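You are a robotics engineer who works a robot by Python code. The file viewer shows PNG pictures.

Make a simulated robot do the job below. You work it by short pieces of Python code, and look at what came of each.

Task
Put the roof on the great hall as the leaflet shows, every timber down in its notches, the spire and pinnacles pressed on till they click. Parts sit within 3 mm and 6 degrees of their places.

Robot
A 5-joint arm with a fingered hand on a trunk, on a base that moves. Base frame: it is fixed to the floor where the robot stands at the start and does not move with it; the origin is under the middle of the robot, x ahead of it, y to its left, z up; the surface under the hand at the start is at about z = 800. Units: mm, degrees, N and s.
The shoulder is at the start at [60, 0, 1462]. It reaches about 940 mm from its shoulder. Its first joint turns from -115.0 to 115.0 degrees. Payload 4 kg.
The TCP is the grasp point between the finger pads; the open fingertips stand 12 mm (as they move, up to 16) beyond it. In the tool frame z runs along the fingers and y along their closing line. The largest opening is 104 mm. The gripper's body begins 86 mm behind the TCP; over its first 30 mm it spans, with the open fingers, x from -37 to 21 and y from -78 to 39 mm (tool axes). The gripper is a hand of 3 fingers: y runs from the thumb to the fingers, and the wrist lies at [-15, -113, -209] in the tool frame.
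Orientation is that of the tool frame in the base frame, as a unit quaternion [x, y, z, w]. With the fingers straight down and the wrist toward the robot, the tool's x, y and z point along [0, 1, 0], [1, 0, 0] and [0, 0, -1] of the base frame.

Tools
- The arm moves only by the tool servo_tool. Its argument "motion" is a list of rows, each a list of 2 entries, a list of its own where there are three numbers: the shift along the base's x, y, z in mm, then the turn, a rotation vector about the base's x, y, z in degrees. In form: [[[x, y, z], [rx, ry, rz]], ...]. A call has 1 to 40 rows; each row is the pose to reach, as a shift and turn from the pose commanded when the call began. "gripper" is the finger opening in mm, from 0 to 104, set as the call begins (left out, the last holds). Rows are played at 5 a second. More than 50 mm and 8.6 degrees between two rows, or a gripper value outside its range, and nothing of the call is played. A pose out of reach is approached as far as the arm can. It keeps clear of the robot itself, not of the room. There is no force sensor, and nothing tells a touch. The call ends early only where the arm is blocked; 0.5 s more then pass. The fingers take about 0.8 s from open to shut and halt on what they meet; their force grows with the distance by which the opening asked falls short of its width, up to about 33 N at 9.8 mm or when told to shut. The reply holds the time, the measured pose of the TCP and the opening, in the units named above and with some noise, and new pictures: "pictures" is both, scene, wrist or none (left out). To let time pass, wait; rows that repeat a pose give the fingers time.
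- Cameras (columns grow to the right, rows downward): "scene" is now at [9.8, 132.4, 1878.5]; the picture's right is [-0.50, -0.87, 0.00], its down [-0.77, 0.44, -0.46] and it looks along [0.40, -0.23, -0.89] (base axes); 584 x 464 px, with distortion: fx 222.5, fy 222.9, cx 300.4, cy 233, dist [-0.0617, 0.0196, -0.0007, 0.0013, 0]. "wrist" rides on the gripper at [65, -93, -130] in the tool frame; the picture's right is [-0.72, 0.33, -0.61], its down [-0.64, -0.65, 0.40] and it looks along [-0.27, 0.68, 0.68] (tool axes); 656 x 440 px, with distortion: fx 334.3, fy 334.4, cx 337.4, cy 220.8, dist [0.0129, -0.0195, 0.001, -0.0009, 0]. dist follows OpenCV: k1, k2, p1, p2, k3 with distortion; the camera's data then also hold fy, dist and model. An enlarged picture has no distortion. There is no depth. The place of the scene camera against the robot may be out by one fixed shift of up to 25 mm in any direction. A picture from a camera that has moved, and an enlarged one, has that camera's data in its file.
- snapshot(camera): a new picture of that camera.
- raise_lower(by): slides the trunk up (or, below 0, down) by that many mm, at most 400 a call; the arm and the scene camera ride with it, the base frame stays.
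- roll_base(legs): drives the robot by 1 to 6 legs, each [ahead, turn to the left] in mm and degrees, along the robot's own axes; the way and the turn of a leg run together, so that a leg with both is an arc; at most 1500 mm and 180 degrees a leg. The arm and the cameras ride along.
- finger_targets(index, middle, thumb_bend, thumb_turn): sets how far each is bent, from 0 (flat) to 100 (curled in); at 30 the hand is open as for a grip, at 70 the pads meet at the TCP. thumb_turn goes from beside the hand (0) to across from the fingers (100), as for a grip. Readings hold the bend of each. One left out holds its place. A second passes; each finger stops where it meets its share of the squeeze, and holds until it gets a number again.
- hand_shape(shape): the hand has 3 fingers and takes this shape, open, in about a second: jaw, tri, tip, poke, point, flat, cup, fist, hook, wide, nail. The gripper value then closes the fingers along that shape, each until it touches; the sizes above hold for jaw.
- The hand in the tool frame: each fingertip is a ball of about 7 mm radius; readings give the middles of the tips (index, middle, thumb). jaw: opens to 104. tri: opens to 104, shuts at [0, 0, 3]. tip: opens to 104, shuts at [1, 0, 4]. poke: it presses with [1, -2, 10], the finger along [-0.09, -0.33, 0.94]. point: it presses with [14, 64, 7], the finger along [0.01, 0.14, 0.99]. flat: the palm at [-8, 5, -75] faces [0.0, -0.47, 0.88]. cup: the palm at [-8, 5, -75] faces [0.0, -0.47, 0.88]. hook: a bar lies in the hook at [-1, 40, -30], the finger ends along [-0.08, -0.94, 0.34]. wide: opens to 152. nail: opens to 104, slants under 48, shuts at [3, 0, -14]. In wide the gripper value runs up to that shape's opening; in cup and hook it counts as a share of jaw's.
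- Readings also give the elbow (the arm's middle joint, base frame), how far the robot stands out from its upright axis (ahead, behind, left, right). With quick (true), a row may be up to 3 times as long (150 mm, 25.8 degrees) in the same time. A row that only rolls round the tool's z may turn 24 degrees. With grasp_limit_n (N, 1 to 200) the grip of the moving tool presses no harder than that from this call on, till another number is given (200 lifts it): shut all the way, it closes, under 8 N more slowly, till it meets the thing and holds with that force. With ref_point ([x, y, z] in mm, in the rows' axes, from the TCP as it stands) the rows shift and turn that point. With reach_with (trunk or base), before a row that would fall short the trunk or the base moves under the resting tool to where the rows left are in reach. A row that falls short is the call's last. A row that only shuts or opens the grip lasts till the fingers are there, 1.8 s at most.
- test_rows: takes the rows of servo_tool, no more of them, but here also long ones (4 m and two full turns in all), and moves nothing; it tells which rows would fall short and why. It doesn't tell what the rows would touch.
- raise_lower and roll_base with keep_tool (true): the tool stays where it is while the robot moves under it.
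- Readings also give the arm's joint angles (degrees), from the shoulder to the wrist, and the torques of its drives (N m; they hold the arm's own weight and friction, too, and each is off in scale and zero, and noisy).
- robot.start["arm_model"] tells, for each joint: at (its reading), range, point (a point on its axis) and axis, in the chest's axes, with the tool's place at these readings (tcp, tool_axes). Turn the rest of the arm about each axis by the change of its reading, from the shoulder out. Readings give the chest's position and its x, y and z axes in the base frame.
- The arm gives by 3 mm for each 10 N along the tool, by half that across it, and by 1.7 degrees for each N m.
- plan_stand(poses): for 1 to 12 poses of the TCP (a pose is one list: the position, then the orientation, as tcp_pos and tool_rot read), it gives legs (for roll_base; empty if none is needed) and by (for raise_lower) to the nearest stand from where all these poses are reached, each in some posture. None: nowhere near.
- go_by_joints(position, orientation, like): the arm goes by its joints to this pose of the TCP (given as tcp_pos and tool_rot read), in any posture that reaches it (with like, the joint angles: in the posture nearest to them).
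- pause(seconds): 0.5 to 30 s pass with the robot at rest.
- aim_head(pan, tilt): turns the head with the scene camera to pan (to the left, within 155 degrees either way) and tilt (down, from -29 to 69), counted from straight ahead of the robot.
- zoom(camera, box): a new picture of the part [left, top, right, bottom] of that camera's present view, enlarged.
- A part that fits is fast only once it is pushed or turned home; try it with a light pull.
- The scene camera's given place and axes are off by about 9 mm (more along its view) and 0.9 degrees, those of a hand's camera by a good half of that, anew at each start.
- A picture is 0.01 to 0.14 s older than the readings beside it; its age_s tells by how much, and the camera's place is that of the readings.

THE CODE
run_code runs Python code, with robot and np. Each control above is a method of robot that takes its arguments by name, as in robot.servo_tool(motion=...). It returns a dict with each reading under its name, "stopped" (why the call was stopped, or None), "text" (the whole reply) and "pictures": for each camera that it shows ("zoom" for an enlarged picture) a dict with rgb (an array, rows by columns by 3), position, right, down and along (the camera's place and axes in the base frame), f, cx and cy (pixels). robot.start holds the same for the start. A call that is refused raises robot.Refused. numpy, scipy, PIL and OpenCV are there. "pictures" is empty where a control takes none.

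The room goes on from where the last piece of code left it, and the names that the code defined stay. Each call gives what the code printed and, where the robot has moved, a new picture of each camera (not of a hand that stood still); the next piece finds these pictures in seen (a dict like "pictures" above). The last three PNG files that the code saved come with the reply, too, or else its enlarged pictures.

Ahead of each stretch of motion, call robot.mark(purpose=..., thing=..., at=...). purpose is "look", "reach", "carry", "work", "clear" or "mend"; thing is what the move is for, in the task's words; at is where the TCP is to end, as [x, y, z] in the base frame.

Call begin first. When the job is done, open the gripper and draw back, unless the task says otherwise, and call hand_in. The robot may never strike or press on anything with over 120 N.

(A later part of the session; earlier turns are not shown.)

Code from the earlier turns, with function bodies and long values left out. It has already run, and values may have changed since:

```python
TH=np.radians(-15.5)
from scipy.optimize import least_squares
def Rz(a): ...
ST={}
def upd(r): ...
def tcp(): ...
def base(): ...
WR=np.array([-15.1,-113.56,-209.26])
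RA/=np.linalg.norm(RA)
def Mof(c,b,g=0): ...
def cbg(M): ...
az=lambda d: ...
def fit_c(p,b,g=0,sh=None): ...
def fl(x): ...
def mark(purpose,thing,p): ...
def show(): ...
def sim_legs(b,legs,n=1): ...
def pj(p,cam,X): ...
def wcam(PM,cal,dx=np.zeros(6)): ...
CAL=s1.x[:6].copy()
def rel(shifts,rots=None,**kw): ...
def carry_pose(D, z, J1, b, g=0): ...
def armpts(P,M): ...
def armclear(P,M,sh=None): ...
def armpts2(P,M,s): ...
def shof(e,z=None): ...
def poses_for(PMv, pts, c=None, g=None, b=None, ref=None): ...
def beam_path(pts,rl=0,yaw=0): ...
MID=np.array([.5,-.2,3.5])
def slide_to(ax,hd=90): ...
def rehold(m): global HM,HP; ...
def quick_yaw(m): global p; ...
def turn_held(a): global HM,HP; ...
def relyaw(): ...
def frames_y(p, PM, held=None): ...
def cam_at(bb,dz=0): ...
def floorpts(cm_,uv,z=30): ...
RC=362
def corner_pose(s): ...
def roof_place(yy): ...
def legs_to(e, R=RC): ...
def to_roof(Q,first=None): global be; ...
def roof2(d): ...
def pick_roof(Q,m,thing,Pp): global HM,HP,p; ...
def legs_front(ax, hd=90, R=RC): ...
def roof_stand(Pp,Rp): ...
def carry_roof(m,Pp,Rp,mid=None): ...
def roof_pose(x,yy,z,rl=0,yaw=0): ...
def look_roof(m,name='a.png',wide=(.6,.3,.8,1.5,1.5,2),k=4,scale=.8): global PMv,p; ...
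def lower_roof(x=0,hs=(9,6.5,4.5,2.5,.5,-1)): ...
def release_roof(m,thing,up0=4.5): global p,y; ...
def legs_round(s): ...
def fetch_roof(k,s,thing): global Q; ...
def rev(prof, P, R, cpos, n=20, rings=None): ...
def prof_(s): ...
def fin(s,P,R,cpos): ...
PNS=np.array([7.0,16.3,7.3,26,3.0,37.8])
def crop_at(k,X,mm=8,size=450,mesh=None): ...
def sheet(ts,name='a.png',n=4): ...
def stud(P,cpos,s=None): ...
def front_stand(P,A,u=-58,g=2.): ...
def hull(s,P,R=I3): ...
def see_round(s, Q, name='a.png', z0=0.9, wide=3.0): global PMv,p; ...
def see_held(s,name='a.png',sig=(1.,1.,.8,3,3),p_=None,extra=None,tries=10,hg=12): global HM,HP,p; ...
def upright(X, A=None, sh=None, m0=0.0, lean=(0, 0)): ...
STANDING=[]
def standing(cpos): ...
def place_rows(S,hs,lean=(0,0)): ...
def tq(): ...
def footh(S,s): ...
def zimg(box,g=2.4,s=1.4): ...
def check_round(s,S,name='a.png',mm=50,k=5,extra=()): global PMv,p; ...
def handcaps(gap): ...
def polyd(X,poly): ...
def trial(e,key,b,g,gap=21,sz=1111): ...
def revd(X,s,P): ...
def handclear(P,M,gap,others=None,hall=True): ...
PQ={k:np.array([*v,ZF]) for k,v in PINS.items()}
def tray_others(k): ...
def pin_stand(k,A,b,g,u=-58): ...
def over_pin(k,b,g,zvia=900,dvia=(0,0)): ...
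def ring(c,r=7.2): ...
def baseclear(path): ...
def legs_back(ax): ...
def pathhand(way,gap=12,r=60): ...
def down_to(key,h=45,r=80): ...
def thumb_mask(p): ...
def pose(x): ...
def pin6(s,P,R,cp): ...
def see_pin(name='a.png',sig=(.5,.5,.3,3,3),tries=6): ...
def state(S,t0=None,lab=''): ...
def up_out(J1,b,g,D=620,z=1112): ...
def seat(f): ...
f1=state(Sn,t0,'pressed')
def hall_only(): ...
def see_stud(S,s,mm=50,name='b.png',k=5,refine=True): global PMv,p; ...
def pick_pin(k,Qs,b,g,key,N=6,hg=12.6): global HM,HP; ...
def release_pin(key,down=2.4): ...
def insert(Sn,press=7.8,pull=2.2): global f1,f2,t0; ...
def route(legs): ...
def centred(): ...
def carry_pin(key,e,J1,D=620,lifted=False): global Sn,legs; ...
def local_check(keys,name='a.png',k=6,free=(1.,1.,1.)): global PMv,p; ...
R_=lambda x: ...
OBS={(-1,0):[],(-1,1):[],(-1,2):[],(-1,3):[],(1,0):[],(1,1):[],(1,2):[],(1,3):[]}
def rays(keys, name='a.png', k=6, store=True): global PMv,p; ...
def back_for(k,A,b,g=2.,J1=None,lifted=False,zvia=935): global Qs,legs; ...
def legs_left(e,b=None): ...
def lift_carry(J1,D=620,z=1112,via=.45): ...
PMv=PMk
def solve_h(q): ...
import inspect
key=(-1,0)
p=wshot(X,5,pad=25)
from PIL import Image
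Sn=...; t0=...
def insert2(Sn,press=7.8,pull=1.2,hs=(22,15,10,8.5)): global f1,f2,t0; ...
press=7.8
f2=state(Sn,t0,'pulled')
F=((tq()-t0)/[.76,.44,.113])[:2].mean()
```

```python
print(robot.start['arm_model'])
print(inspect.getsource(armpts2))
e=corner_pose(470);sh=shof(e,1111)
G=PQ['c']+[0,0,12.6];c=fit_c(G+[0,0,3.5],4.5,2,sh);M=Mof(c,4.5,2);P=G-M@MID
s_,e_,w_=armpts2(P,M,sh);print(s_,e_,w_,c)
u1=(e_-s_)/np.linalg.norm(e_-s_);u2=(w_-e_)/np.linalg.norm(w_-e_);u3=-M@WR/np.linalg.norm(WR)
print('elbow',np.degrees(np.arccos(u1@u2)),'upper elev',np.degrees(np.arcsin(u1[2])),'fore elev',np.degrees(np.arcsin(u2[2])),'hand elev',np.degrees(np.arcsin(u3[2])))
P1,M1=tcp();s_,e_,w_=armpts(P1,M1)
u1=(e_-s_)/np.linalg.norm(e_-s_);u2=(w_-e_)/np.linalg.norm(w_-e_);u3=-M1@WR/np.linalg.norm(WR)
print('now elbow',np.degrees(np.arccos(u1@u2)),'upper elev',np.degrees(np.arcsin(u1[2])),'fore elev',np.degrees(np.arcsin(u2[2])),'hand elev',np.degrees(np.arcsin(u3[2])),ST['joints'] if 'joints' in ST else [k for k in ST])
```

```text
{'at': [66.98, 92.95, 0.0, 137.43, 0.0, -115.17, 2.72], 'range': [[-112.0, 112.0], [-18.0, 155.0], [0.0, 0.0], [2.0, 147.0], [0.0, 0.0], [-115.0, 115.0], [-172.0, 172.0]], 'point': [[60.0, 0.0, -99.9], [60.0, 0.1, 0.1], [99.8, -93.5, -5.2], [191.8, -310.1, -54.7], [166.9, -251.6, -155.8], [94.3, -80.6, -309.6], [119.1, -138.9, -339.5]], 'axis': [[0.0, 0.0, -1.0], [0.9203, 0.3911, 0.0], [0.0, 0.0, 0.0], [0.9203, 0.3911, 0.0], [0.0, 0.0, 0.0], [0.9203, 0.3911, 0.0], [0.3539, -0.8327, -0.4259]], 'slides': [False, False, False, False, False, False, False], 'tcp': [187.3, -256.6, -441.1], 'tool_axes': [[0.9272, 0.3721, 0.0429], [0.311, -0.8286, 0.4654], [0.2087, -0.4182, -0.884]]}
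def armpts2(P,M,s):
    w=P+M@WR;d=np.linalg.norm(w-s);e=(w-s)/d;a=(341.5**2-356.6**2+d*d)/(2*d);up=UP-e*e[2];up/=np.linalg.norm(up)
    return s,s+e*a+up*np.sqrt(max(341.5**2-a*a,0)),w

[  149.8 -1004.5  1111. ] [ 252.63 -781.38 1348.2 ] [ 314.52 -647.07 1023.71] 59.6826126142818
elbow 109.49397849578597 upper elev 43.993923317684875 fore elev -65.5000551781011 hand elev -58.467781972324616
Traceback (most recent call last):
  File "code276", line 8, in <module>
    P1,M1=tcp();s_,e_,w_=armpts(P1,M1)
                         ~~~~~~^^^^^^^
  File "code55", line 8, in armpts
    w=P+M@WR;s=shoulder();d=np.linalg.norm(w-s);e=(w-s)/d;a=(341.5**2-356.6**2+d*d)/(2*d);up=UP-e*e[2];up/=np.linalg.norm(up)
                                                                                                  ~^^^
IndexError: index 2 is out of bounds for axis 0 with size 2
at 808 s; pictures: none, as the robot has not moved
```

```python
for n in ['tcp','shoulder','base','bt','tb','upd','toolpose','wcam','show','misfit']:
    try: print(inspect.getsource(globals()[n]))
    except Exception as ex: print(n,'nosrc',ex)
import types
def gl(f):
    out=set()
    def rec(co):
        out.update(co.co_names)
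        for k in co.co_consts:
            if isinstance(k,types.CodeType): rec(k)
    rec(f.__code__);return out
mine={'T','G','M','P','c','e','sh','s','b','g','s_','e_','w_','u1','u2','u3','P1','M1','sav','oth','off','X','im','d','Q2','i5','key','b_','g_','Pa','Pd','way','press','F','ok','n','f','T9','PMg'}
for k,v in list(globals().items()):
    if isinstance(v,types.FunctionType) and v.__globals__ is globals():
        u=gl(v)&mine
        if u: print(k,u)
```

```text
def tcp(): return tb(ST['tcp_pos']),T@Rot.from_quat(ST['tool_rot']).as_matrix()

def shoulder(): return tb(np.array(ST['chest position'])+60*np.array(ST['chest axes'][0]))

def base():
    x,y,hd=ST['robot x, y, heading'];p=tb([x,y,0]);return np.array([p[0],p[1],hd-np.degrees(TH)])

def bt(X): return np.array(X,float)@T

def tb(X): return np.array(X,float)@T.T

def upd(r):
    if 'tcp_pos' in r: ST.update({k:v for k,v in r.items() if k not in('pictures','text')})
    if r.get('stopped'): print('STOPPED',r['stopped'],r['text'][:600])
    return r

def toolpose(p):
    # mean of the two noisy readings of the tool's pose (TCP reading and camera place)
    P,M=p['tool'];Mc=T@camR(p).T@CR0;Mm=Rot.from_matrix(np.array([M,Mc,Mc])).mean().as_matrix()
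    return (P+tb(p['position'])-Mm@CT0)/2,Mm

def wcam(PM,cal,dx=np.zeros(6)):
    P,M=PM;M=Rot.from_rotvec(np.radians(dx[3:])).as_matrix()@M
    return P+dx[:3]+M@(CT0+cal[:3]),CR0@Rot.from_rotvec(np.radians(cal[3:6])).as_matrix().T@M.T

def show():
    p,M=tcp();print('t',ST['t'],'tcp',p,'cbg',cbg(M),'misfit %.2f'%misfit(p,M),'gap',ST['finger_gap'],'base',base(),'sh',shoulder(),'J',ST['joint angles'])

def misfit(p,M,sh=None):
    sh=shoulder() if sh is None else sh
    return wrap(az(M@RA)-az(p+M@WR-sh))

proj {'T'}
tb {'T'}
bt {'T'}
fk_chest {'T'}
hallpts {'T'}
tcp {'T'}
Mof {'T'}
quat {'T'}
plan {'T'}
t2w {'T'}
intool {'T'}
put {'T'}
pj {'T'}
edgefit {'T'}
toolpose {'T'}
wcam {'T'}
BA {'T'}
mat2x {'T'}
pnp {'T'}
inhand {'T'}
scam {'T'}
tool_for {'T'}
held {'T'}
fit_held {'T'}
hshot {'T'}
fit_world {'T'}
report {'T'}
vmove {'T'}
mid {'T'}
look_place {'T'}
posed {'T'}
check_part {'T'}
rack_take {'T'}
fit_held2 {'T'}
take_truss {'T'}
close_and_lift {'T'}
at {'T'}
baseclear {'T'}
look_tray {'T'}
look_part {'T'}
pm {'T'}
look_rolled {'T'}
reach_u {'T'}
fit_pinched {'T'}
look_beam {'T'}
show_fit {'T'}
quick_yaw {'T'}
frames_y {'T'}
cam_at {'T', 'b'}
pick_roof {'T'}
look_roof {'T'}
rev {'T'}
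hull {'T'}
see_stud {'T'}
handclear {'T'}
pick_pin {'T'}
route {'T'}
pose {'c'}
at 808 s; pictures: none, as the robot has not moved
```

```python
T=Rz(-np.degrees(TH));show()
b0=base();L1=legs_back(np.array([305-RC,-380.]));print(route(L1))
P_,M_=carry_pose(620,1112,88,4.5,2);print(P_,cbg(M_))
```

```text
t 807.6 tcp [587.51 122.56 936.2 ] cbg [-94.3    6.1    3.59] misfit -0.01 gap 19.2 base [463.04 938.48   0.7 ] sh [ 522.01  939.77 1111.4 ] J [87.8, 73.0, 0.0, 29.5, 0.0, 36.5, 9.3]
[[-158.9, -0.7], [-578.8, 90.6], [-947.8, -0.6]] ends [ -57.01 -380.     90.  ] base clear [36.0, 36.0, 37.0, 37.0, 37.0, 38.0, 40.0, 39.0, 37.0, 36.0, 36.0] arm [-47 227] hand u 803
False
[ 576.35  198.25 1112.  ] [-92.99   4.5    2.  ]
at 808 s; pictures: none, as the robot has not moved
```

```python
mark('reach','pinnacle',PQ['c']+[0,0,16.5])
r=up_out(88,4.5,2.)
if r is not None:
    legs=legs_back(np.array([305-RC,-380.]))
    if route(legs):
        r=upd(robot.roll_base(legs=legs));show()
        L2=legs_round(470);print(route(L2))
```

```text
[ 43 104] {'spire': (44.0, 'camera'), 'pin5': (33.7, 'thumb'), 'pin7': (27.8, 'thumb'), 'roof': (41.1, 'thumb'), 'wall': (194.2, 'camera'), 'pin6': (96.1, 'thumb')}
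t 809.2 tcp [ 575.24  198.24 1110.8 ] cbg [-92.77   4.3    2.21] misfit 0.09 gap 19.2 base [463.04 938.48   0.7 ] sh [ 522.73  942.78 1111.21] J [88.3, 44.4, 0.0, 53.7, 0.0, 42.4, 6.9]
[[-158.9, -0.7], [-578.8, 90.6], [-947.8, -0.6]] ends [ -57.01 -380.     90.  ] base clear [36.0, 36.0, 37.0, 37.0, 37.0, 38.0, 40.0, 39.0, 37.0, 36.0, 36.0] arm [31 96] hand u 729
t 819.0 tcp [ 699.85 -267.92 1111.8 ] cbg [-2.75  4.37  2.17] misfit -0.01 gap 19.2 base [ -41.65 -383.79   91.1 ] sh [ -43.09 -323.08 1111.48] J [88.2, 44.4, 0.0, 53.8, 0.0, 42.5, 6.9]
[[-144.4, -7.7], [-144.4, 6.6], [-470.0, 74.4]] ends [  207.59 -1020.65   164.39] base clear [19.0, 19.0, 18.0, 19.0, 24.0, 29.0, 34.0, 36.0, 36.0, 36.0, 36.0] arm [364  90] hand u 742
False
at 819 s; pictures: scene, wrist
```

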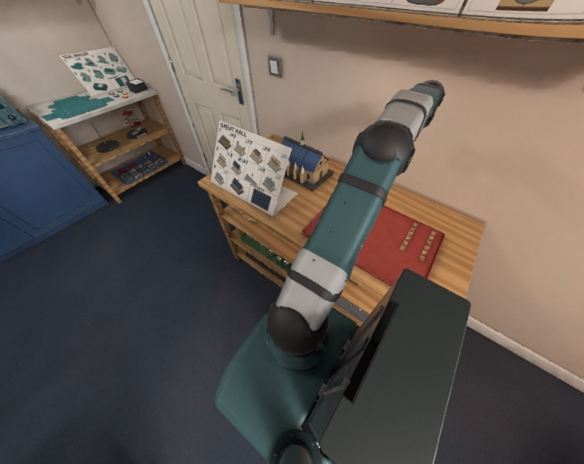

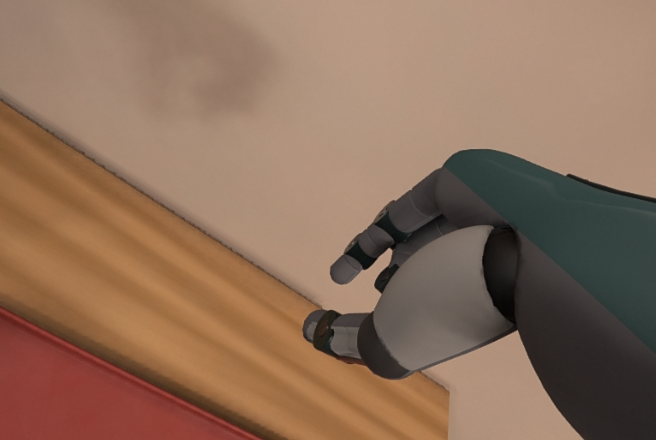

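```python
def legs_round2(eP):
    b=base();L=lambda x:[[x[0],x[1]],[x[2],x[3]],[x[4],x[5]]]
    def f(x):
        S_=sim_legs(b,L(x));cl=baseclear(sim_legs(b,L(x),10));want=np.r_[np.linspace(19,24,11),np.linspace(24,36,10),np.full(10,40)]
        return np.r_[(S_[-1,:2]-eP[:2])*3,(S_[-1,2]-eP[2])*10,np.minimum(cl-want,0)*3,x[1]*.5,(x[0]-x[2])*.03,(x[4]+450)*.02]
    return [fl(l) for l in L(least_squares(f,[-150,-3,-150,2,-470,74]).x)]
eP=corner_pose(470)+np.array([-4,-14,0]);L2=legs_round2(eP);print(route(L2),baseclear(sim_legs(base(),L2,10)).round(1))
sh_=shof(eP,1111);G_=PQ['c']+[0,0,12.6];c_=fit_c(G_+[0,0,3.5],4.5,2,sh_);M_=Mof(c_,4.5,2);P_=G_-M_@MID;print(c_,eP[2]-az(M_@RA),np.linalg.norm(P_+M_@WR-sh_))
```

```text
[[-475.4, -10.3], [-338.4, 118.9], [-63.6, -35.3]] ends [  203.6  -1034.65   164.39] base clear [19.0, 19.0, 24.0, 102.0, 118.0, 144.0, 130.0, 111.0, 85.0, 42.0, 51.0] arm [394  91] hand u 741
True [ 19.   20.   19.1  18.8  19.5  21.2  23.8  27.4  52.9 102.4 136.9 128.8 118.2 127.4 143.1 143.5 126.3 118.3 129.9 135.7 114.6 110.6 106.  102.6  85.4  62.2
  45.1  42.4  51.   57.8  50.6]
59.91970940150613 98.78181504703915 417.2698191241834
at 819 s; pictures: none, as the robot has not moved
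```

```python
for L2 in ([[-300,-2.5],[-465,75]],[[-290,-3],[-470,75]],[[-140,-4],[-150,2],[-470,74]],[[-290,-2.2],[-460,73]]):
    ok=route(L2);S_=sim_legs(base(),L2,10);print(ok,baseclear(S_).round(1))
    eP=S_[-1];sh_=shof(eP,1111);c_=fit_c(G_+[0,0,3.5],4.5,2,sh_);M_=Mof(c_,4.5,2);P_=G_-M_@MID;print(c_,eP[2]-az(M_@RA),np.linalg.norm(P_+M_@WR-sh_))
```

```text
[[-300.0, -2.5], [-465.0, 75.0]] ends [  212.39 -1033.22   163.6 ] base clear [19.0, 19.0, 19.0, 19.0, 34.0, 41.0, 46.0] arm [375  91] hand u 741
True [19.  18.8 18.8 19.  19.2 19.2 18.9 18.8 18.9 19.  19.3 30.9 34.3 36.6 38.8 40.9 42.8 44.5 46.  47.4 48.5]
60.71661933168533 97.19535713026134 411.96099383406823
[[-290, -3], [-470, 75]] ends [  210.8 -1029.2   163.1] base clear [19.0, 19.0, 19.0, 19.0, 31.0, 37.0, 42.0] arm [372  91] hand u 741
True [19.  18.9 19.1 19.4 19.5 19.1 19.  19.  19.1 19.4 19.9 28.3 30.5 32.7 34.8 36.9 38.8 40.7 42.3 43.9 45.3]
60.37301636255376 97.03896009939295 408.36857914896564
[[-140, -4], [-150, 2], [-470, 74]] ends [  209.25 -1027.56   163.1 ] base clear [19.0, 20.0, 19.0, 19.0, 21.0, 23.0, 25.0, 30.0, 35.0, 39.0, 44.0] arm [370  91] hand u 742
True [19.  19.4 19.8 20.1 19.6 19.2 18.8 18.6 18.5 18.6 18.7 19.7 20.6 21.5 22.4 23.2 23.9 24.6 25.3 25.9 26.4 30.  31.4 33.  34.5 36.1 37.7 39.3 40.8 42.3 43.6]
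60.14377088289979 97.26820557904692 407.4470651690127
[[-290.0, -2.2], [-460.0, 73.0]] ends [  207.16 -1023.88   161.9 ] base clear [19.0, 19.0, 19.0, 19.0, 26.0, 32.0, 38.0] arm [368  91] hand u 741
True [19.  18.8 18.7 18.8 19.  19.3 19.  18.8 18.7 18.8 19.  24.  26.  28.1 30.2 32.3 34.4 36.5 38.5 40.4 42. ]
59.74931636165242 96.4626601002943 403.6673986906316
at 819 s; pictures: none, as the robot has not moved
```

```python
r=upd(robot.roll_base(legs=[[-295.,-3.],[-470.,75.]]));show();print(baseclear(base()))
if not r['stopped']:
    P_=tcp()[0]
    if over_pin('c',4.5,2.,zvia=935,dvia=(P_-PQ['c'])[:2]*.15) is not None: Qs=see_round(PNS,PQ['c'],z0=0)
```

```text
t 824.2 tcp [ 338.33 -300.2  1110.6 ] cbg [68.4   4.39  2.28] misfit 0.05 gap 19.2 base [  207.2  -1037.15   162.  ] sh [  150.23 -1020.03  1111.7 ] J [88.2, 44.4, 0.0, 53.7, 0.0, 42.5, 6.9]
[55.1]
c 60.3 [401 304]
t 826.6 tcp [ 348.91 -527.34  857.8 ] cbg [60.2   4.54  1.96] misfit 0.02 gap 19.2 base [  207.08 -1037.08   162.  ] sh [  150.13 -1020.06  1111.7 ] J [96.1, 34.9, 0.0, 120.2, 0.0, -14.3, 7.1]
q 0.79 part [ 349.21 -527.19  804.09] sd [0.24 0.14 0.45] tips from part [[3.9, 18.7, -50.8], [-4.6, -2.5, -101.2], [4.5, -16.4, -50.7]]
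at 827 s; pictures: scene, wrist, a.png
```

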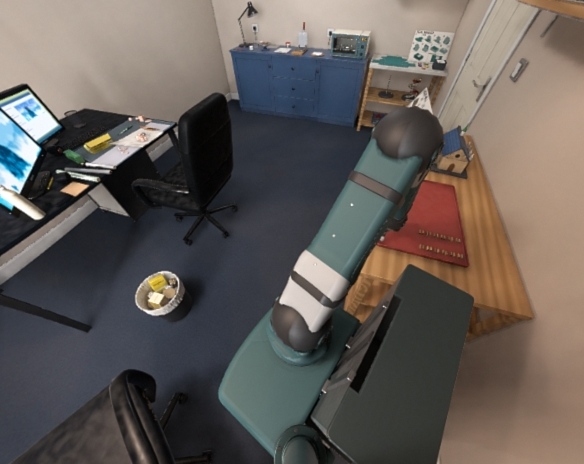

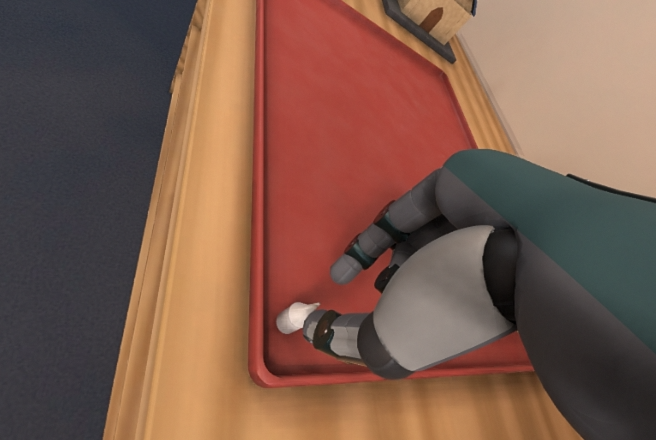

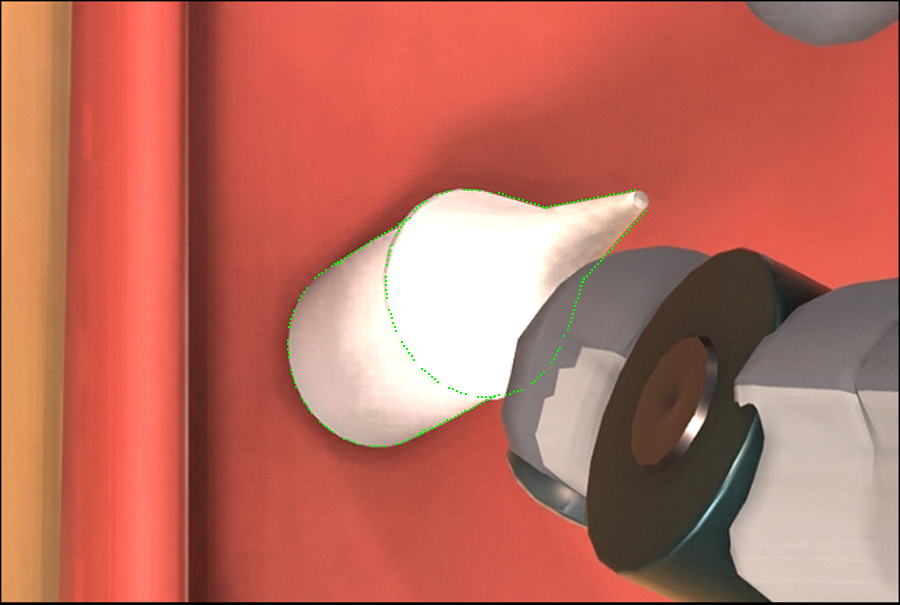

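```python
sc_=min(2,900/max(p['rgb'].shape[:2]));cm_=wcam(PMv,CAL)
def bp(px,z):
    d_=np.array([(px[0]/sc_-p['cx'])/p['f'],(px[1]/sc_-p['cy'])/p['f'],1.]);return d_
for u_ in (328,330,332,334):
    print(u_,[np.round(np.array(pj(p,cm_,np.array([[u_,v_,z_]])))*sc_).tolist() for v_,z_ in((-535,814),(-535,804))])
T9=poses_for(PMv,[Qs+[0,0,12.6]],b=4.5,g=2.,ref=np.array([-.1,-.9,3.5]));print(np.array(ST['fingertips'])@T9[0][1].T+T9[0][0])
```

```text
328 [[[162.0, 414.0]], [[103.0, 449.0]]]
330 [[[190.0, 415.0]], [[130.0, 450.0]]]
332 [[[217.0, 416.0]], [[157.0, 451.0]]]
334 [[[244.0, 417.0]], [[183.0, 452.0]]]
[[ 358.25 -511.66  817.71]
 [ 357.66 -537.72  866.52]
 [ 340.3  -541.8   816.43]]
at 827 s; pictures: none, as the robot has not moved
```

```python
pick_pin('c',Qs,4.5,2.,(-1,3));print(centred())
```

```text
{}
t 827.9 tcp [ 350.46 -526.91  821.5 ] cbg [60.2   4.54  1.96] misfit 0.18 gap 19.2 base [  207.08 -1037.08   162.  ] sh [  150.15 -1020.16  1111.71] J [96.1, 40.9, 0.0, 118.5, 0.0, -18.6, 7.1]
[1.22, -13.57, -0.13, -4.25, -0.02, -0.52, -0.19]
t 830.4 tcp [ 348.51 -525.89  865.8 ] cbg [60.2   4.54  1.96] misfit -0.11 gap 7.9 base [  207.08 -1037.08   162.  ] sh [  150.1  -1019.96  1111.6 ] J [96.1, 34.0, 0.0, 120.2, 0.0, -13.3, 7.1]
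[[0.7, 11.4, 4.0], [-9.1, -1.1, -58.8], [0.3, -12.5, 3.2]] [1.33, -12.65, -0.02, -4.83, -0.03, -0.4, -0.21]
held q 0.89 change [-0.16  0.25  0.15 -0.85 -0.66] sd [0.23 0.14 0.33 0.18 0.28] HP [-1.03 -1.28 15.91] lean u,v [-0.6  0.9] tips [[5.5, 10.8, 12.5], [11.7, -10.1, 73.5], [-5.9, -10.1, 12.3]]
at the grip [ 0.16 -0.76  3.58]
True
at 830 s; pictures: scene, wrist, a.png
```

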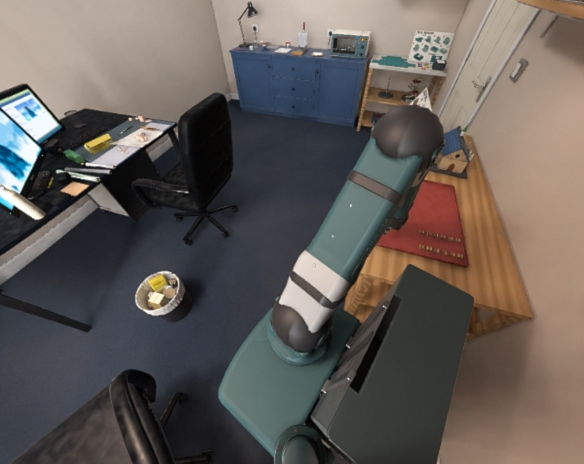

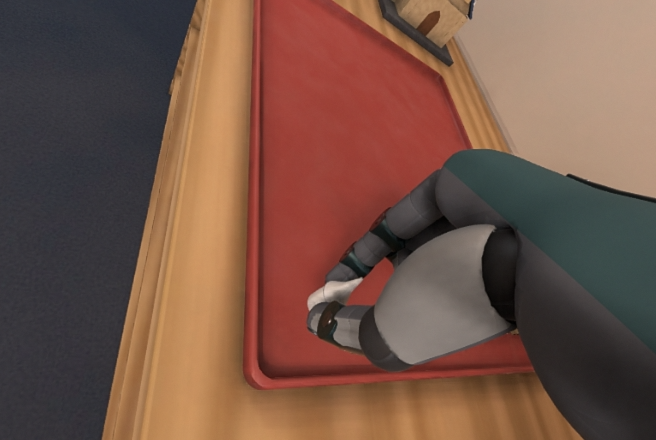

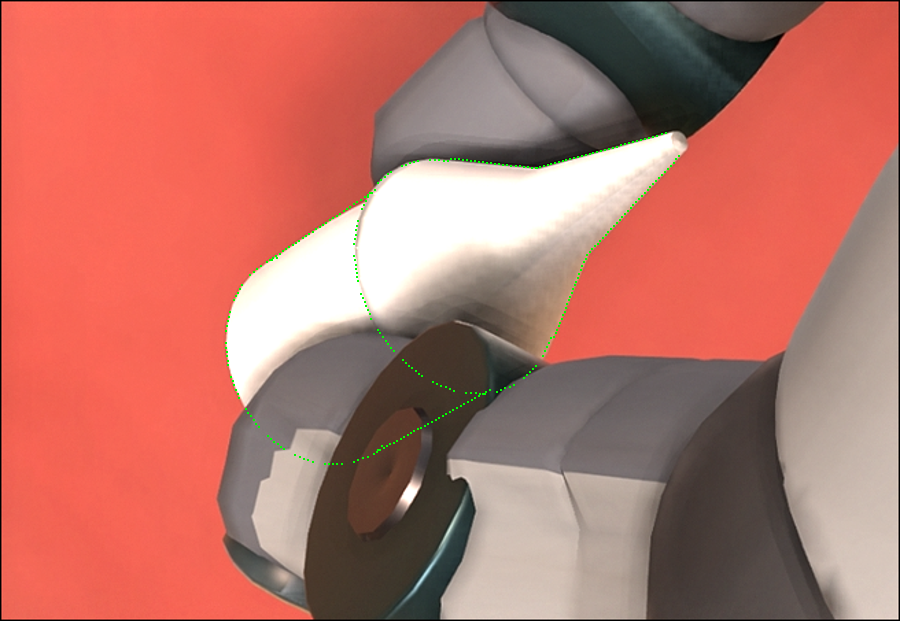

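```python
r=lift_carry(87)
if r is not None:
    legs=legs_front(np.array([-62.,100.]));print(route(legs))
```

```text
[ 323.53 -294.65 1112.  ] [68.13  5.49  2.41] [390 309]
t 832.7 tcp [ 323.06 -294.16 1110.2 ] cbg [67.9   5.74  2.28] misfit 0.08 gap 7.9 base [  207.08 -1037.08   162.  ] sh [  150.13 -1020.06  1111.7 ] J [87.0, 44.5, 0.0, 53.8, 0.0, 42.1, 8.8]
[[274.9, -44.2], [274.9, -28.0], [700.1, 0.2]] ends [-61.98 100.    90.  ] base clear [55.0, 52.0, 49.0, 44.0, 31.0, 35.0, 41.0, 42.0, 41.0, 41.0, 41.0] arm [171 104] hand u 718
True
at 833 s; pictures: scene, wrist
```

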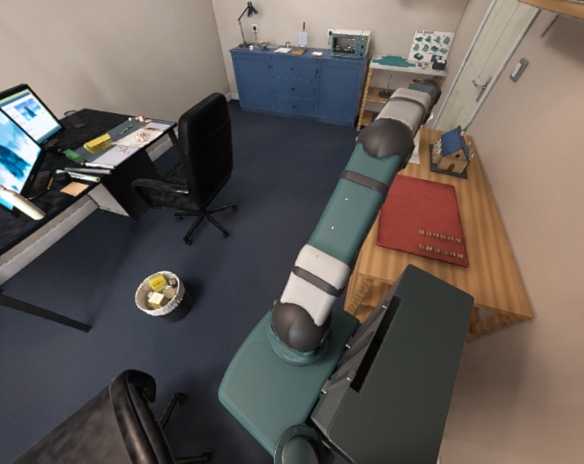

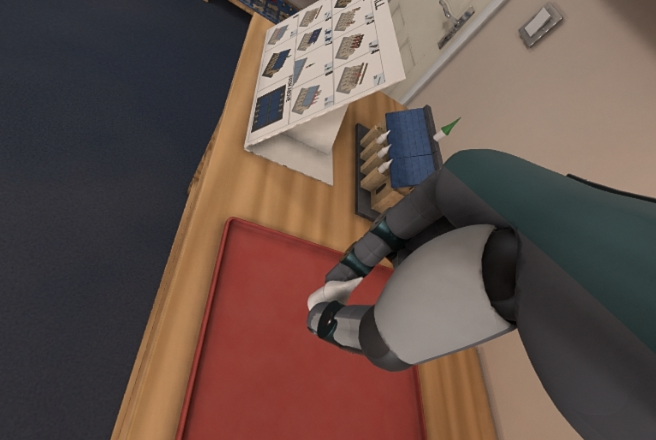

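```python
z_=robot.zoom(camera='wrist',box=[350,95,480,225])['pictures']['zoom']['rgb']
Image.fromarray(np.clip(z_*1.5,0,255).astype(np.uint8)).resize((z_.shape[1]*2,z_.shape[0]*2),Image.LANCZOS).save('a.png')
legs=legs_front(np.array([-62.,-50.]))
if route(legs):
    r=upd(robot.roll_base(legs=legs));show();print(baseclear(base()))
    print(route(legs_left([480,934,0])))
```

```text
[[274.9, -44.2], [274.9, -28.0], [550.0, 0.2]] ends [-61.99 -50.    90.  ] base clear [55.0, 52.0, 49.0, 44.0, 31.0, 35.0, 41.0, 42.0, 41.0, 41.0, 41.0] arm [174 105] hand u 718
t 839.4 tcp [ 679.91   68.18 1111.1 ] cbg [-4.02  5.76  2.38] misfit -0.02 gap 7.8 base [-65.95 -52.95  89.8 ] sh [ -63.6     6.29 1111.65] J [87.0, 44.3, 0.0, 54.1, 0.0, 41.8, 8.9]
[44.64]
[[624.5, -0.3], [571.6, -89.5], [175.9, 0.0]] ends [480. 934.  -0.] base clear [45.0, 44.0, 42.0, 42.0, 39.0, 36.0, 34.0, 33.0, 33.0, 33.0, 33.0] arm [31 91] hand u 738
True
at 839 s; pictures: scene, wrist, a.png
```

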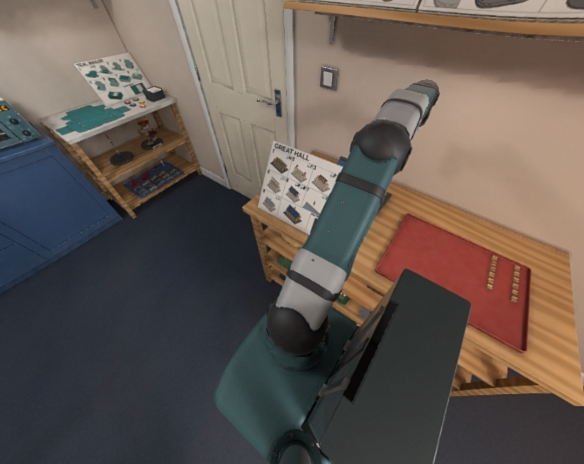

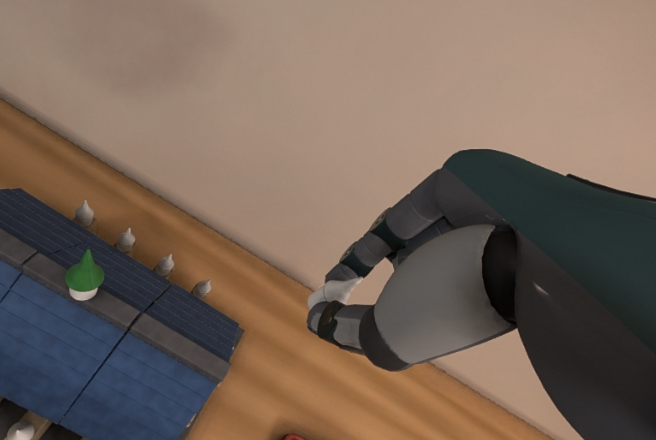

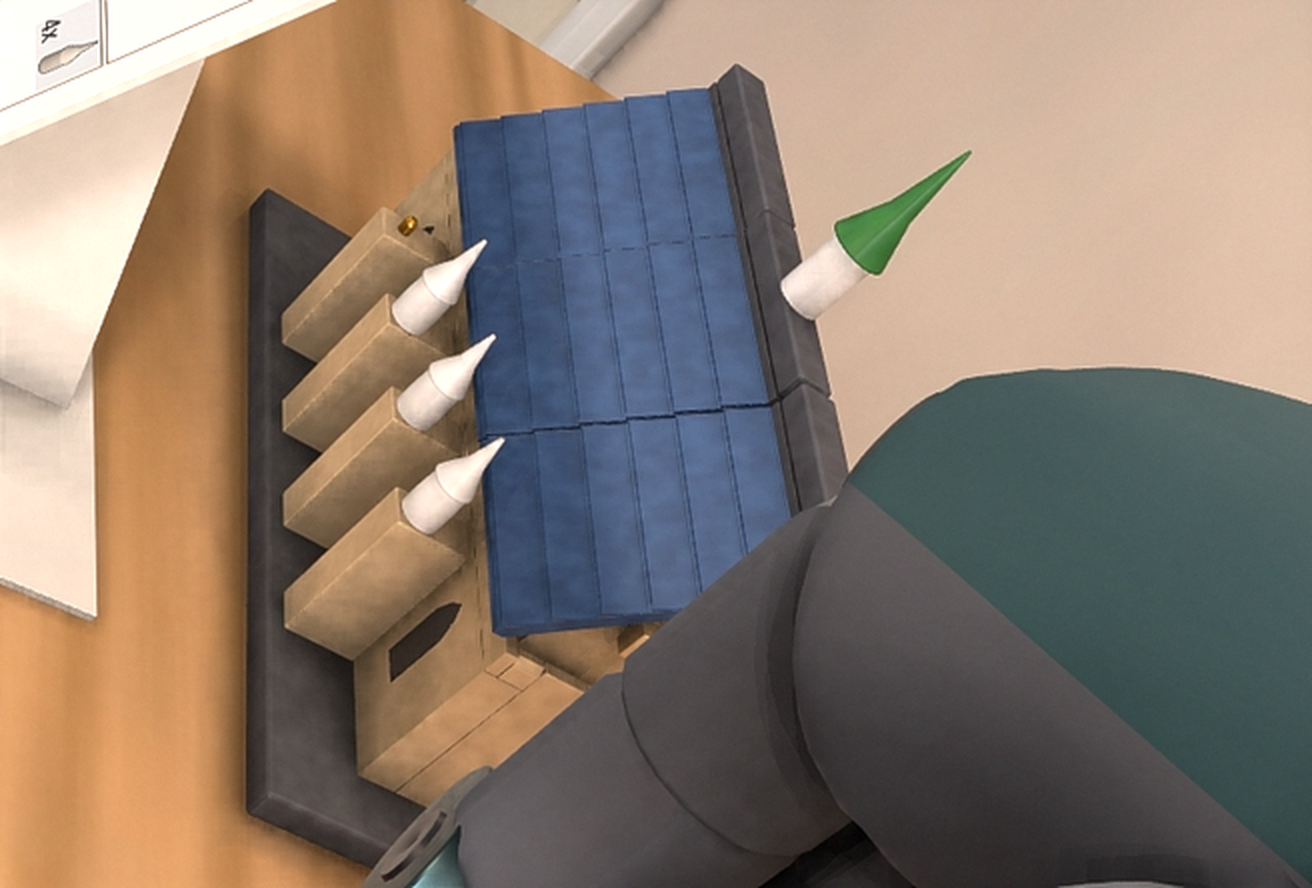

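```python
z_=robot.zoom(camera='wrist',box=[50,185,250,325])['pictures']['zoom']['rgb']
Image.fromarray(np.clip(z_*1.5,0,255).astype(np.uint8)).resize((z_.shape[1]*2,z_.shape[0]*2),Image.LANCZOS).save('c.png')
key=(-1,3)
print(carry_pin(key,[480,934,0],87,lifted=True))
```

```text
[[624.5, -0.3], [571.6, -89.5], [175.9, 0.0]] ends [480. 934.  -0.] base clear [45.0, 44.0, 42.0, 42.0, 39.0, 36.0, 34.0, 33.0, 33.0, 33.0, 33.0] arm [31 91] hand u 738
t 848.4 tcp [ 594.    184.86 1111.4 ] cbg [-94.92   5.78   2.34] misfit 0.19 gap 8.5 base [486.77 930.01  -1.  ] sh [ 545.48  931.19 1111.01] J [87.0, 44.3, 0.0, 54.1, 0.0, 41.8, 8.8]
[-94.32   5.49   2.41] reach 550 {'spire': (73.2, 'palm'), 'pin6': (8.3, 'index'), 'roof': (5.1, 'thumb'), 'wall': (184.6, 'camera')} [51, 111] [27.49]
[53 76] {'spire': (71.6, 'index'), 'pin5': (178.2, 'index'), 'pin6': (21.9, 'index'), 'pin7': (197.9, 'index'), 'roof': (18.9, 'thumb'), 'wall': (184.6, 'camera')}
t 850.1 tcp [593.9  257.06 915.5 ] cbg [-94.55   5.41   2.3 ] misfit -0.19 gap 8.4 base [486.77 930.01  -1.  ] sh [ 545.62  931.02 1111.  ] J [86.7, 43.9, 0.0, 88.7, 0.0, 7.8, 8.7]
held q 0.84 change [-0.04  0.76  0.01 -0.05 -0.34] sd [0.19 0.12 0.26 0.19 0.28] HP [-0.68 -0.62 15.96] lean u,v [ 0.4 -0. ] tips [[5.0, 9.1, 12.4], [12.1, -10.9, 73.4], [-6.9, -11.0, 12.5]]
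at the grip [ 0.57 -0.13  3.63]
fit: [(206, 243, 0.42)]
tool corr [ 0.17  0.53  0.25 -0.05 -0.14  0.09] sd [0.09 0.08 0.19 0.06 0.09 0.03]
fit: [(30, 30, 0.35)]
stud [-0.04 -0.15] [0.07 0.08]
foot - stud [-0.36  0.22 27.22] lean [0.3 0. ]
True
at 850 s; pictures: scene, wrist, c.png, a.png, b.png
```

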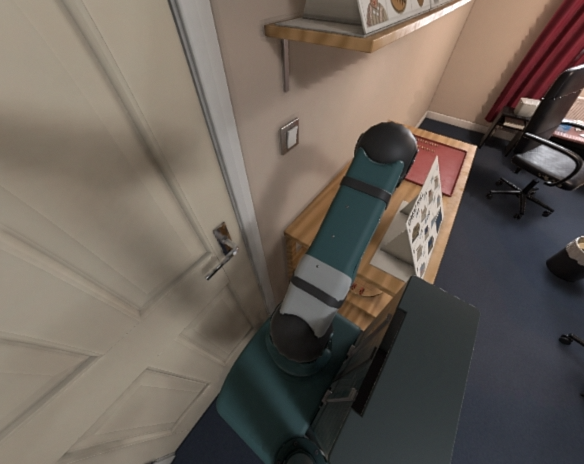

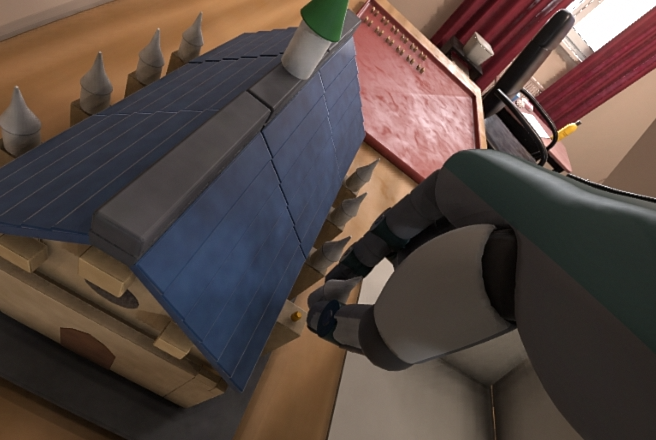

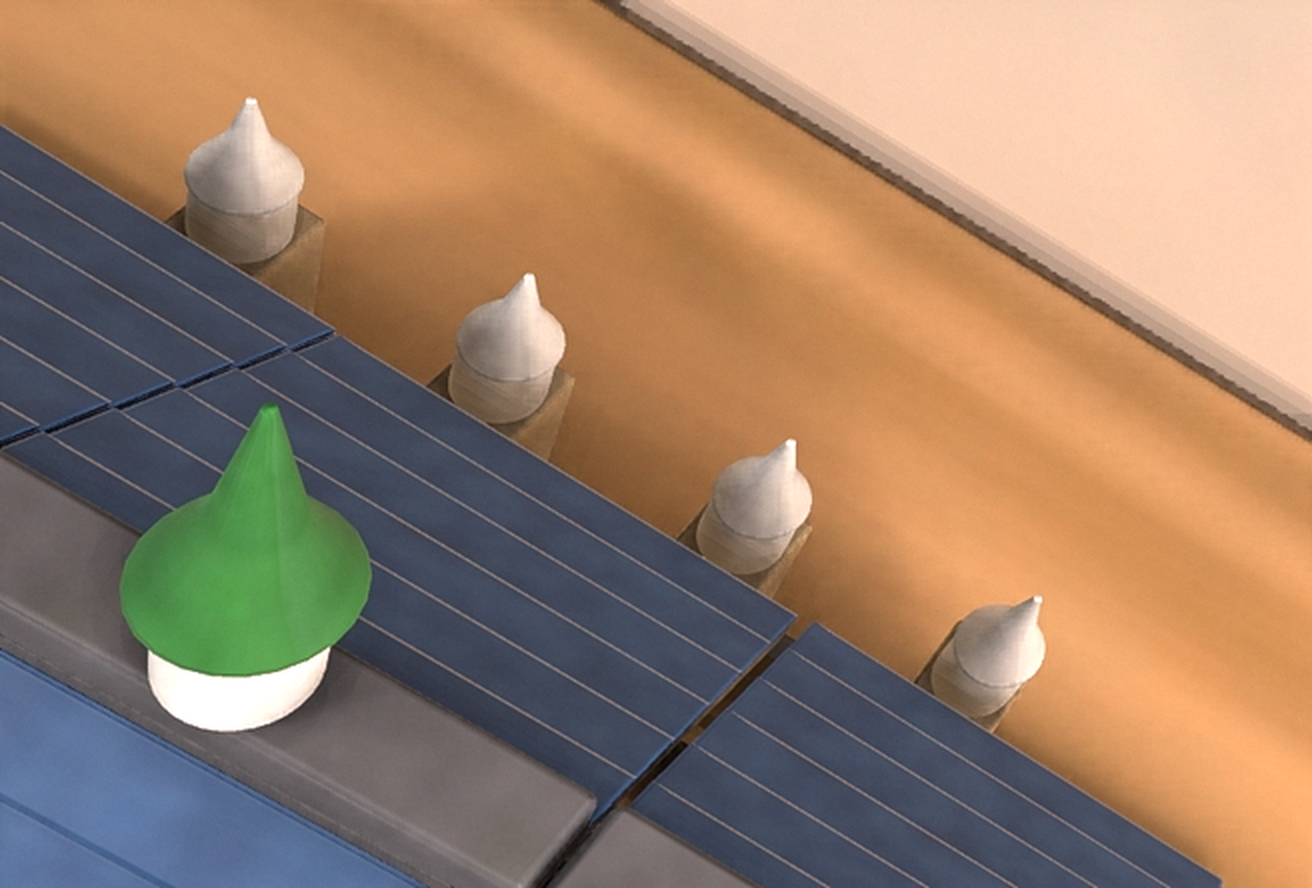

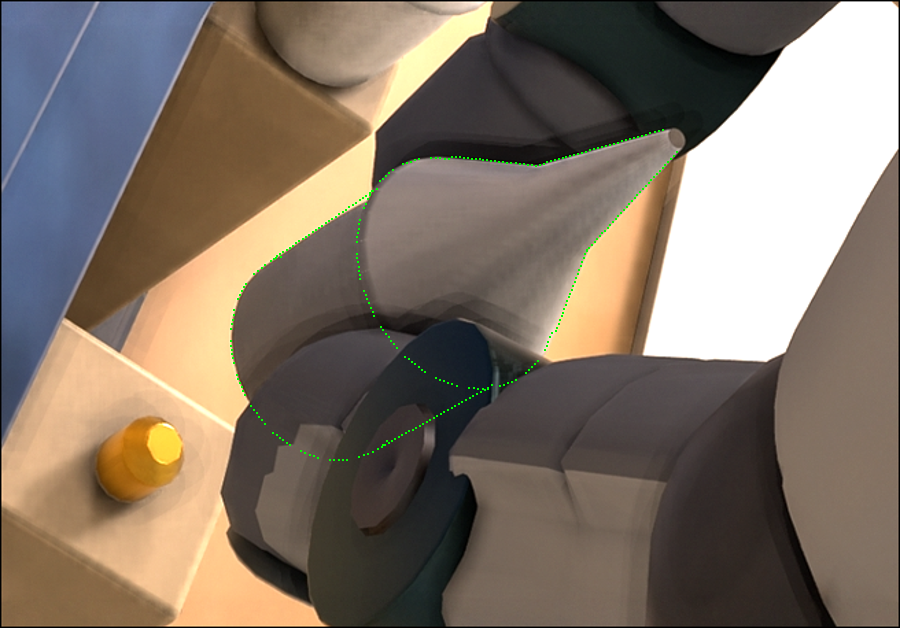

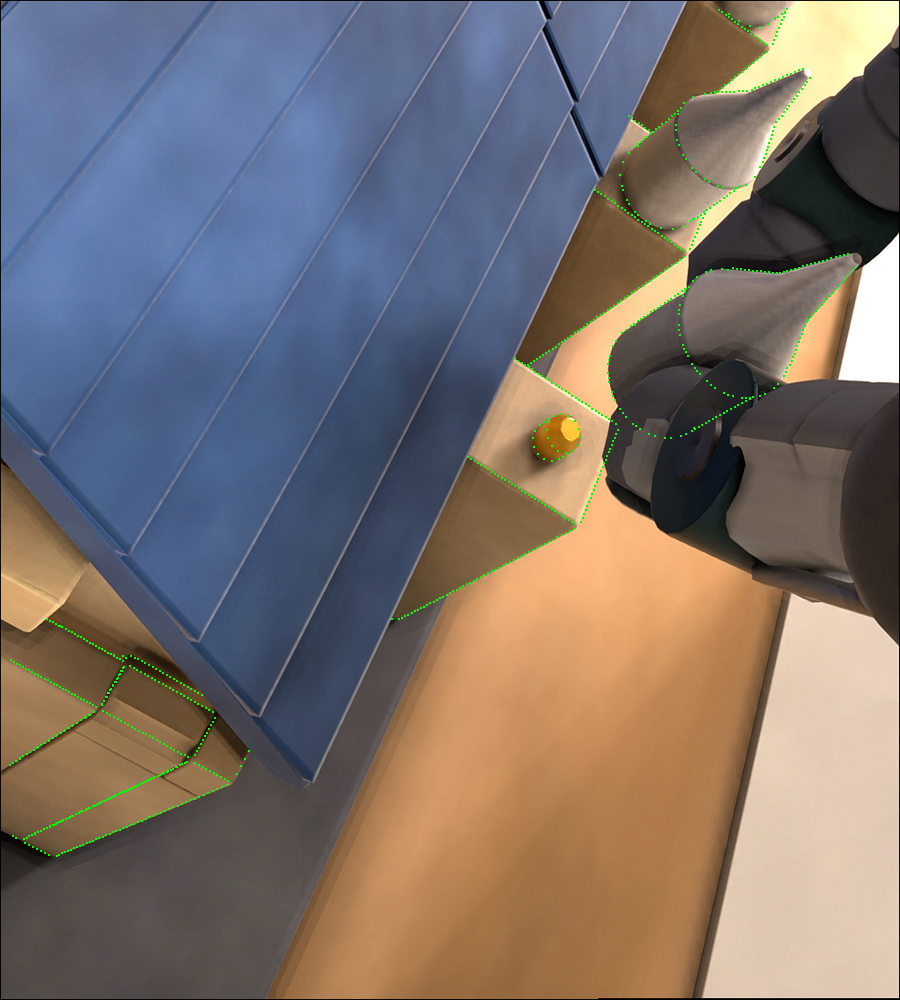

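```python
ok=insert(Sn,press=7.8,pull=1.0);print(ok)
```

```text
t 851.2 tcp [595.7  258.08 896.6 ] cbg [-94.44   5.52   2.29] misfit -0.06 gap 8.4 base [486.77 930.01  -1.  ] sh [ 545.69  931.14 1111.  ] J [86.6, 45.8, 0.0, 88.7, 0.0, 5.8, 8.8]
above foot [0.91 0.29 9.01] lean [0.3 0.4] HP [-0.7  -0.63 15.95] force [0. 0. 0.] gap 8.4
t 852.6 tcp [594.64 257.79 888.8 ] cbg [-95.02   5.97   2.07] misfit 0.10 gap 8.4 base [486.77 930.01  -1.  ] sh [ 545.69  931.14 1111.  ] J [86.8, 46.8, 0.0, 88.3, 0.0, 5.5, 9.3]
on foot [-0.14 -0.34  1.12] lean [-0.3 -0.2] HP [-0.68 -0.65 15.95] force [ 0.1 -0.9  0.3] gap 8.4
t 853.6 tcp [594.21 257.46 885.8 ] cbg [-94.92   6.1    2.17] misfit 0.51 gap 8.3 base [486.77 930.01  -1.  ] sh [ 546.11  931.16 1111.5 ] J [86.8, 47.3, 0.0, 88.3, 0.0, 4.9, 9.4]
pressed foot [-0.68 -1.09 -1.86] lean [-0.1  0.2] HP [-1.08 -0.14 15.56] force [5.7 5.6 5.9] gap 8.3
t 854.5 tcp [594.06 257.62 888.2 ] cbg [-95.01   5.81   1.86] misfit -0.05 gap 7.5 base [486.77 930.01  -1.  ] sh [ 545.51  930.67 1110.59] J [86.7, 46.9, 0.0, 88.2, 0.0, 5.5, 9.4]
pulled foot [-0.2  -0.27 -0.3 ] lean [0.6 0.8] HP [-0.93 -0.91 15.89] force [-2.9 -3.  -1.6] gap 7.5
seat -0.66 0.02 pull -2.9
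True
at 855 s; pictures: scene, wrist, a.png, b.png
```

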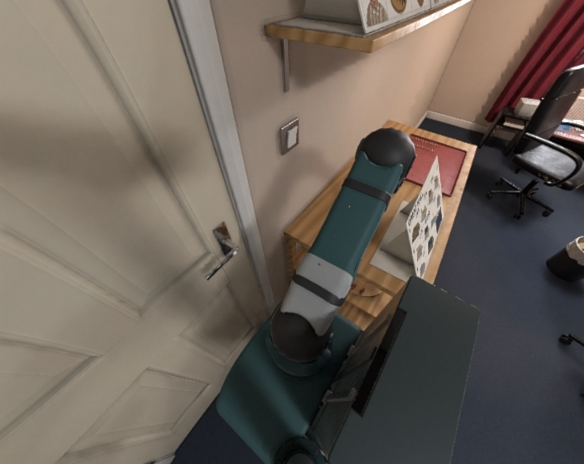

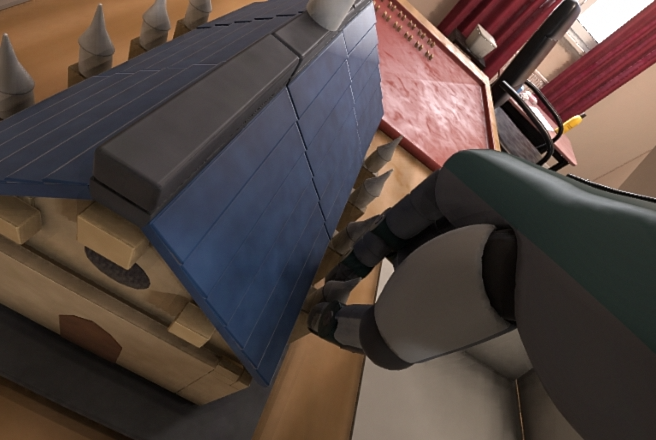

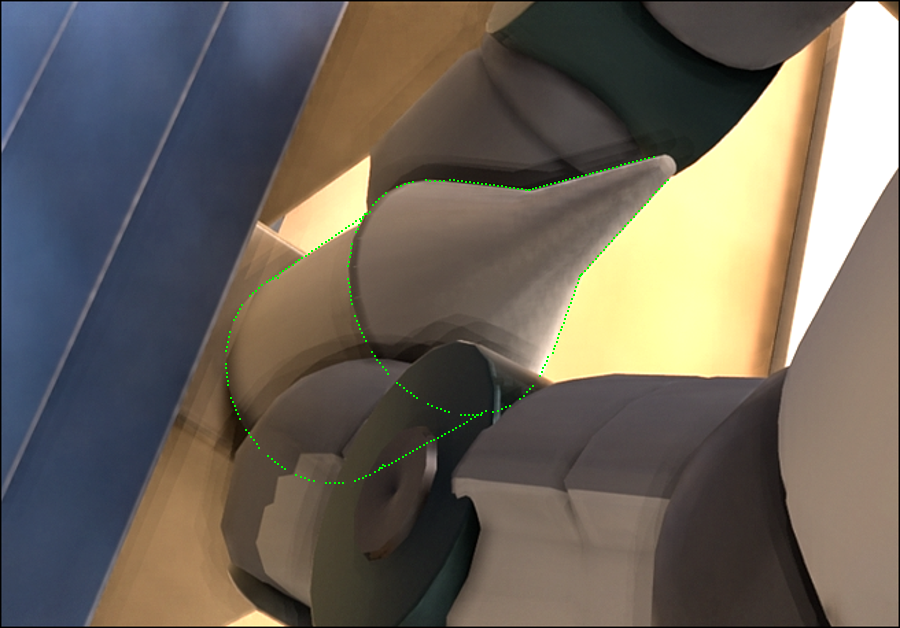

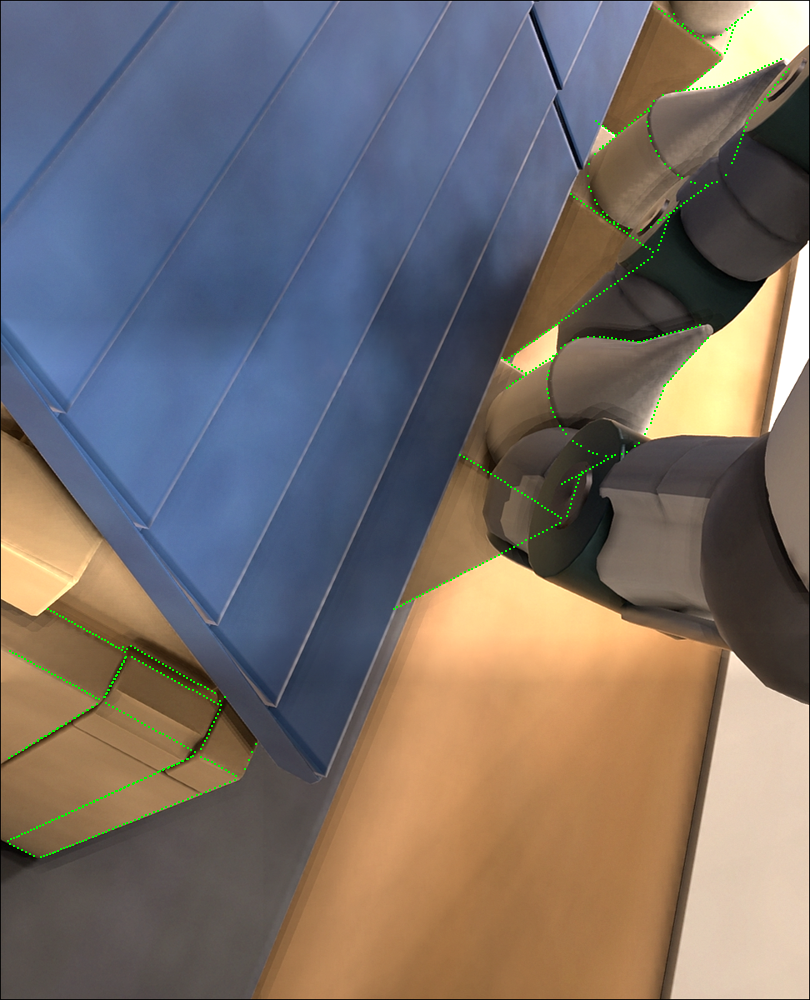

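```python
release_pin(key,down=2.4)
rays([(-1,0),(-1,1),(-1,2),(-1,3)],'b.png')
for j in range(4): print(j,len(OBS[(-1,j)]),solve_h((-1,j)))
```

```text
t 855.1 tcp [594.11 257.43 888.  ] cbg [-95.02   5.85   2.09] misfit -0.06 gap 7.5 base [486.77 930.01  -1.  ] sh [ 545.46  930.87 1110.8 ] J [86.7, 47.0, 0.0, 88.2, 0.0, 5.4, 9.4]
t 857.5 tcp [593.69 258.56 934.7 ] cbg [-95.02   5.85   2.09] misfit -0.02 gap 18.2 base [486.77 930.01  -1.  ] sh [ 545.48  930.77 1110.8 ] J [86.8, 42.0, 0.0, 88.3, 0.0, 10.3, 9.3]
(-1, 3) [-0.01  0.04 -0.18  0.91  1.62] height if on the stud axis -0.23
(-1, 2) [-0.08 -0.28 -0.48  0.62  1.44] height if on the stud axis -0.11
(-1, 0) offset [ 0.03 -0.24] sd [0.07 0.16] seen from [0.35 1.15]
(-1, 1) offset [ 0.05 -0.1 ] sd [0.07 0.11] seen from [0.34 0.92]
(-1, 2) offset [0.09 0.13] sd [0.06 0.08] seen from [0.33 0.7 ]
(-1, 3) offset [0.13 0.17] sd [0.05 0.05] seen from [0.32 0.47]
0 2 [0.23 0.22 0.4 ]
1 6 [0.11 0.02 0.18]
2 1 [ 0.06  0.08 -0.08]
3 1 [ 0.1   0.13 -0.09]
at 857 s; pictures: scene, wrist, a.png, b.png
```

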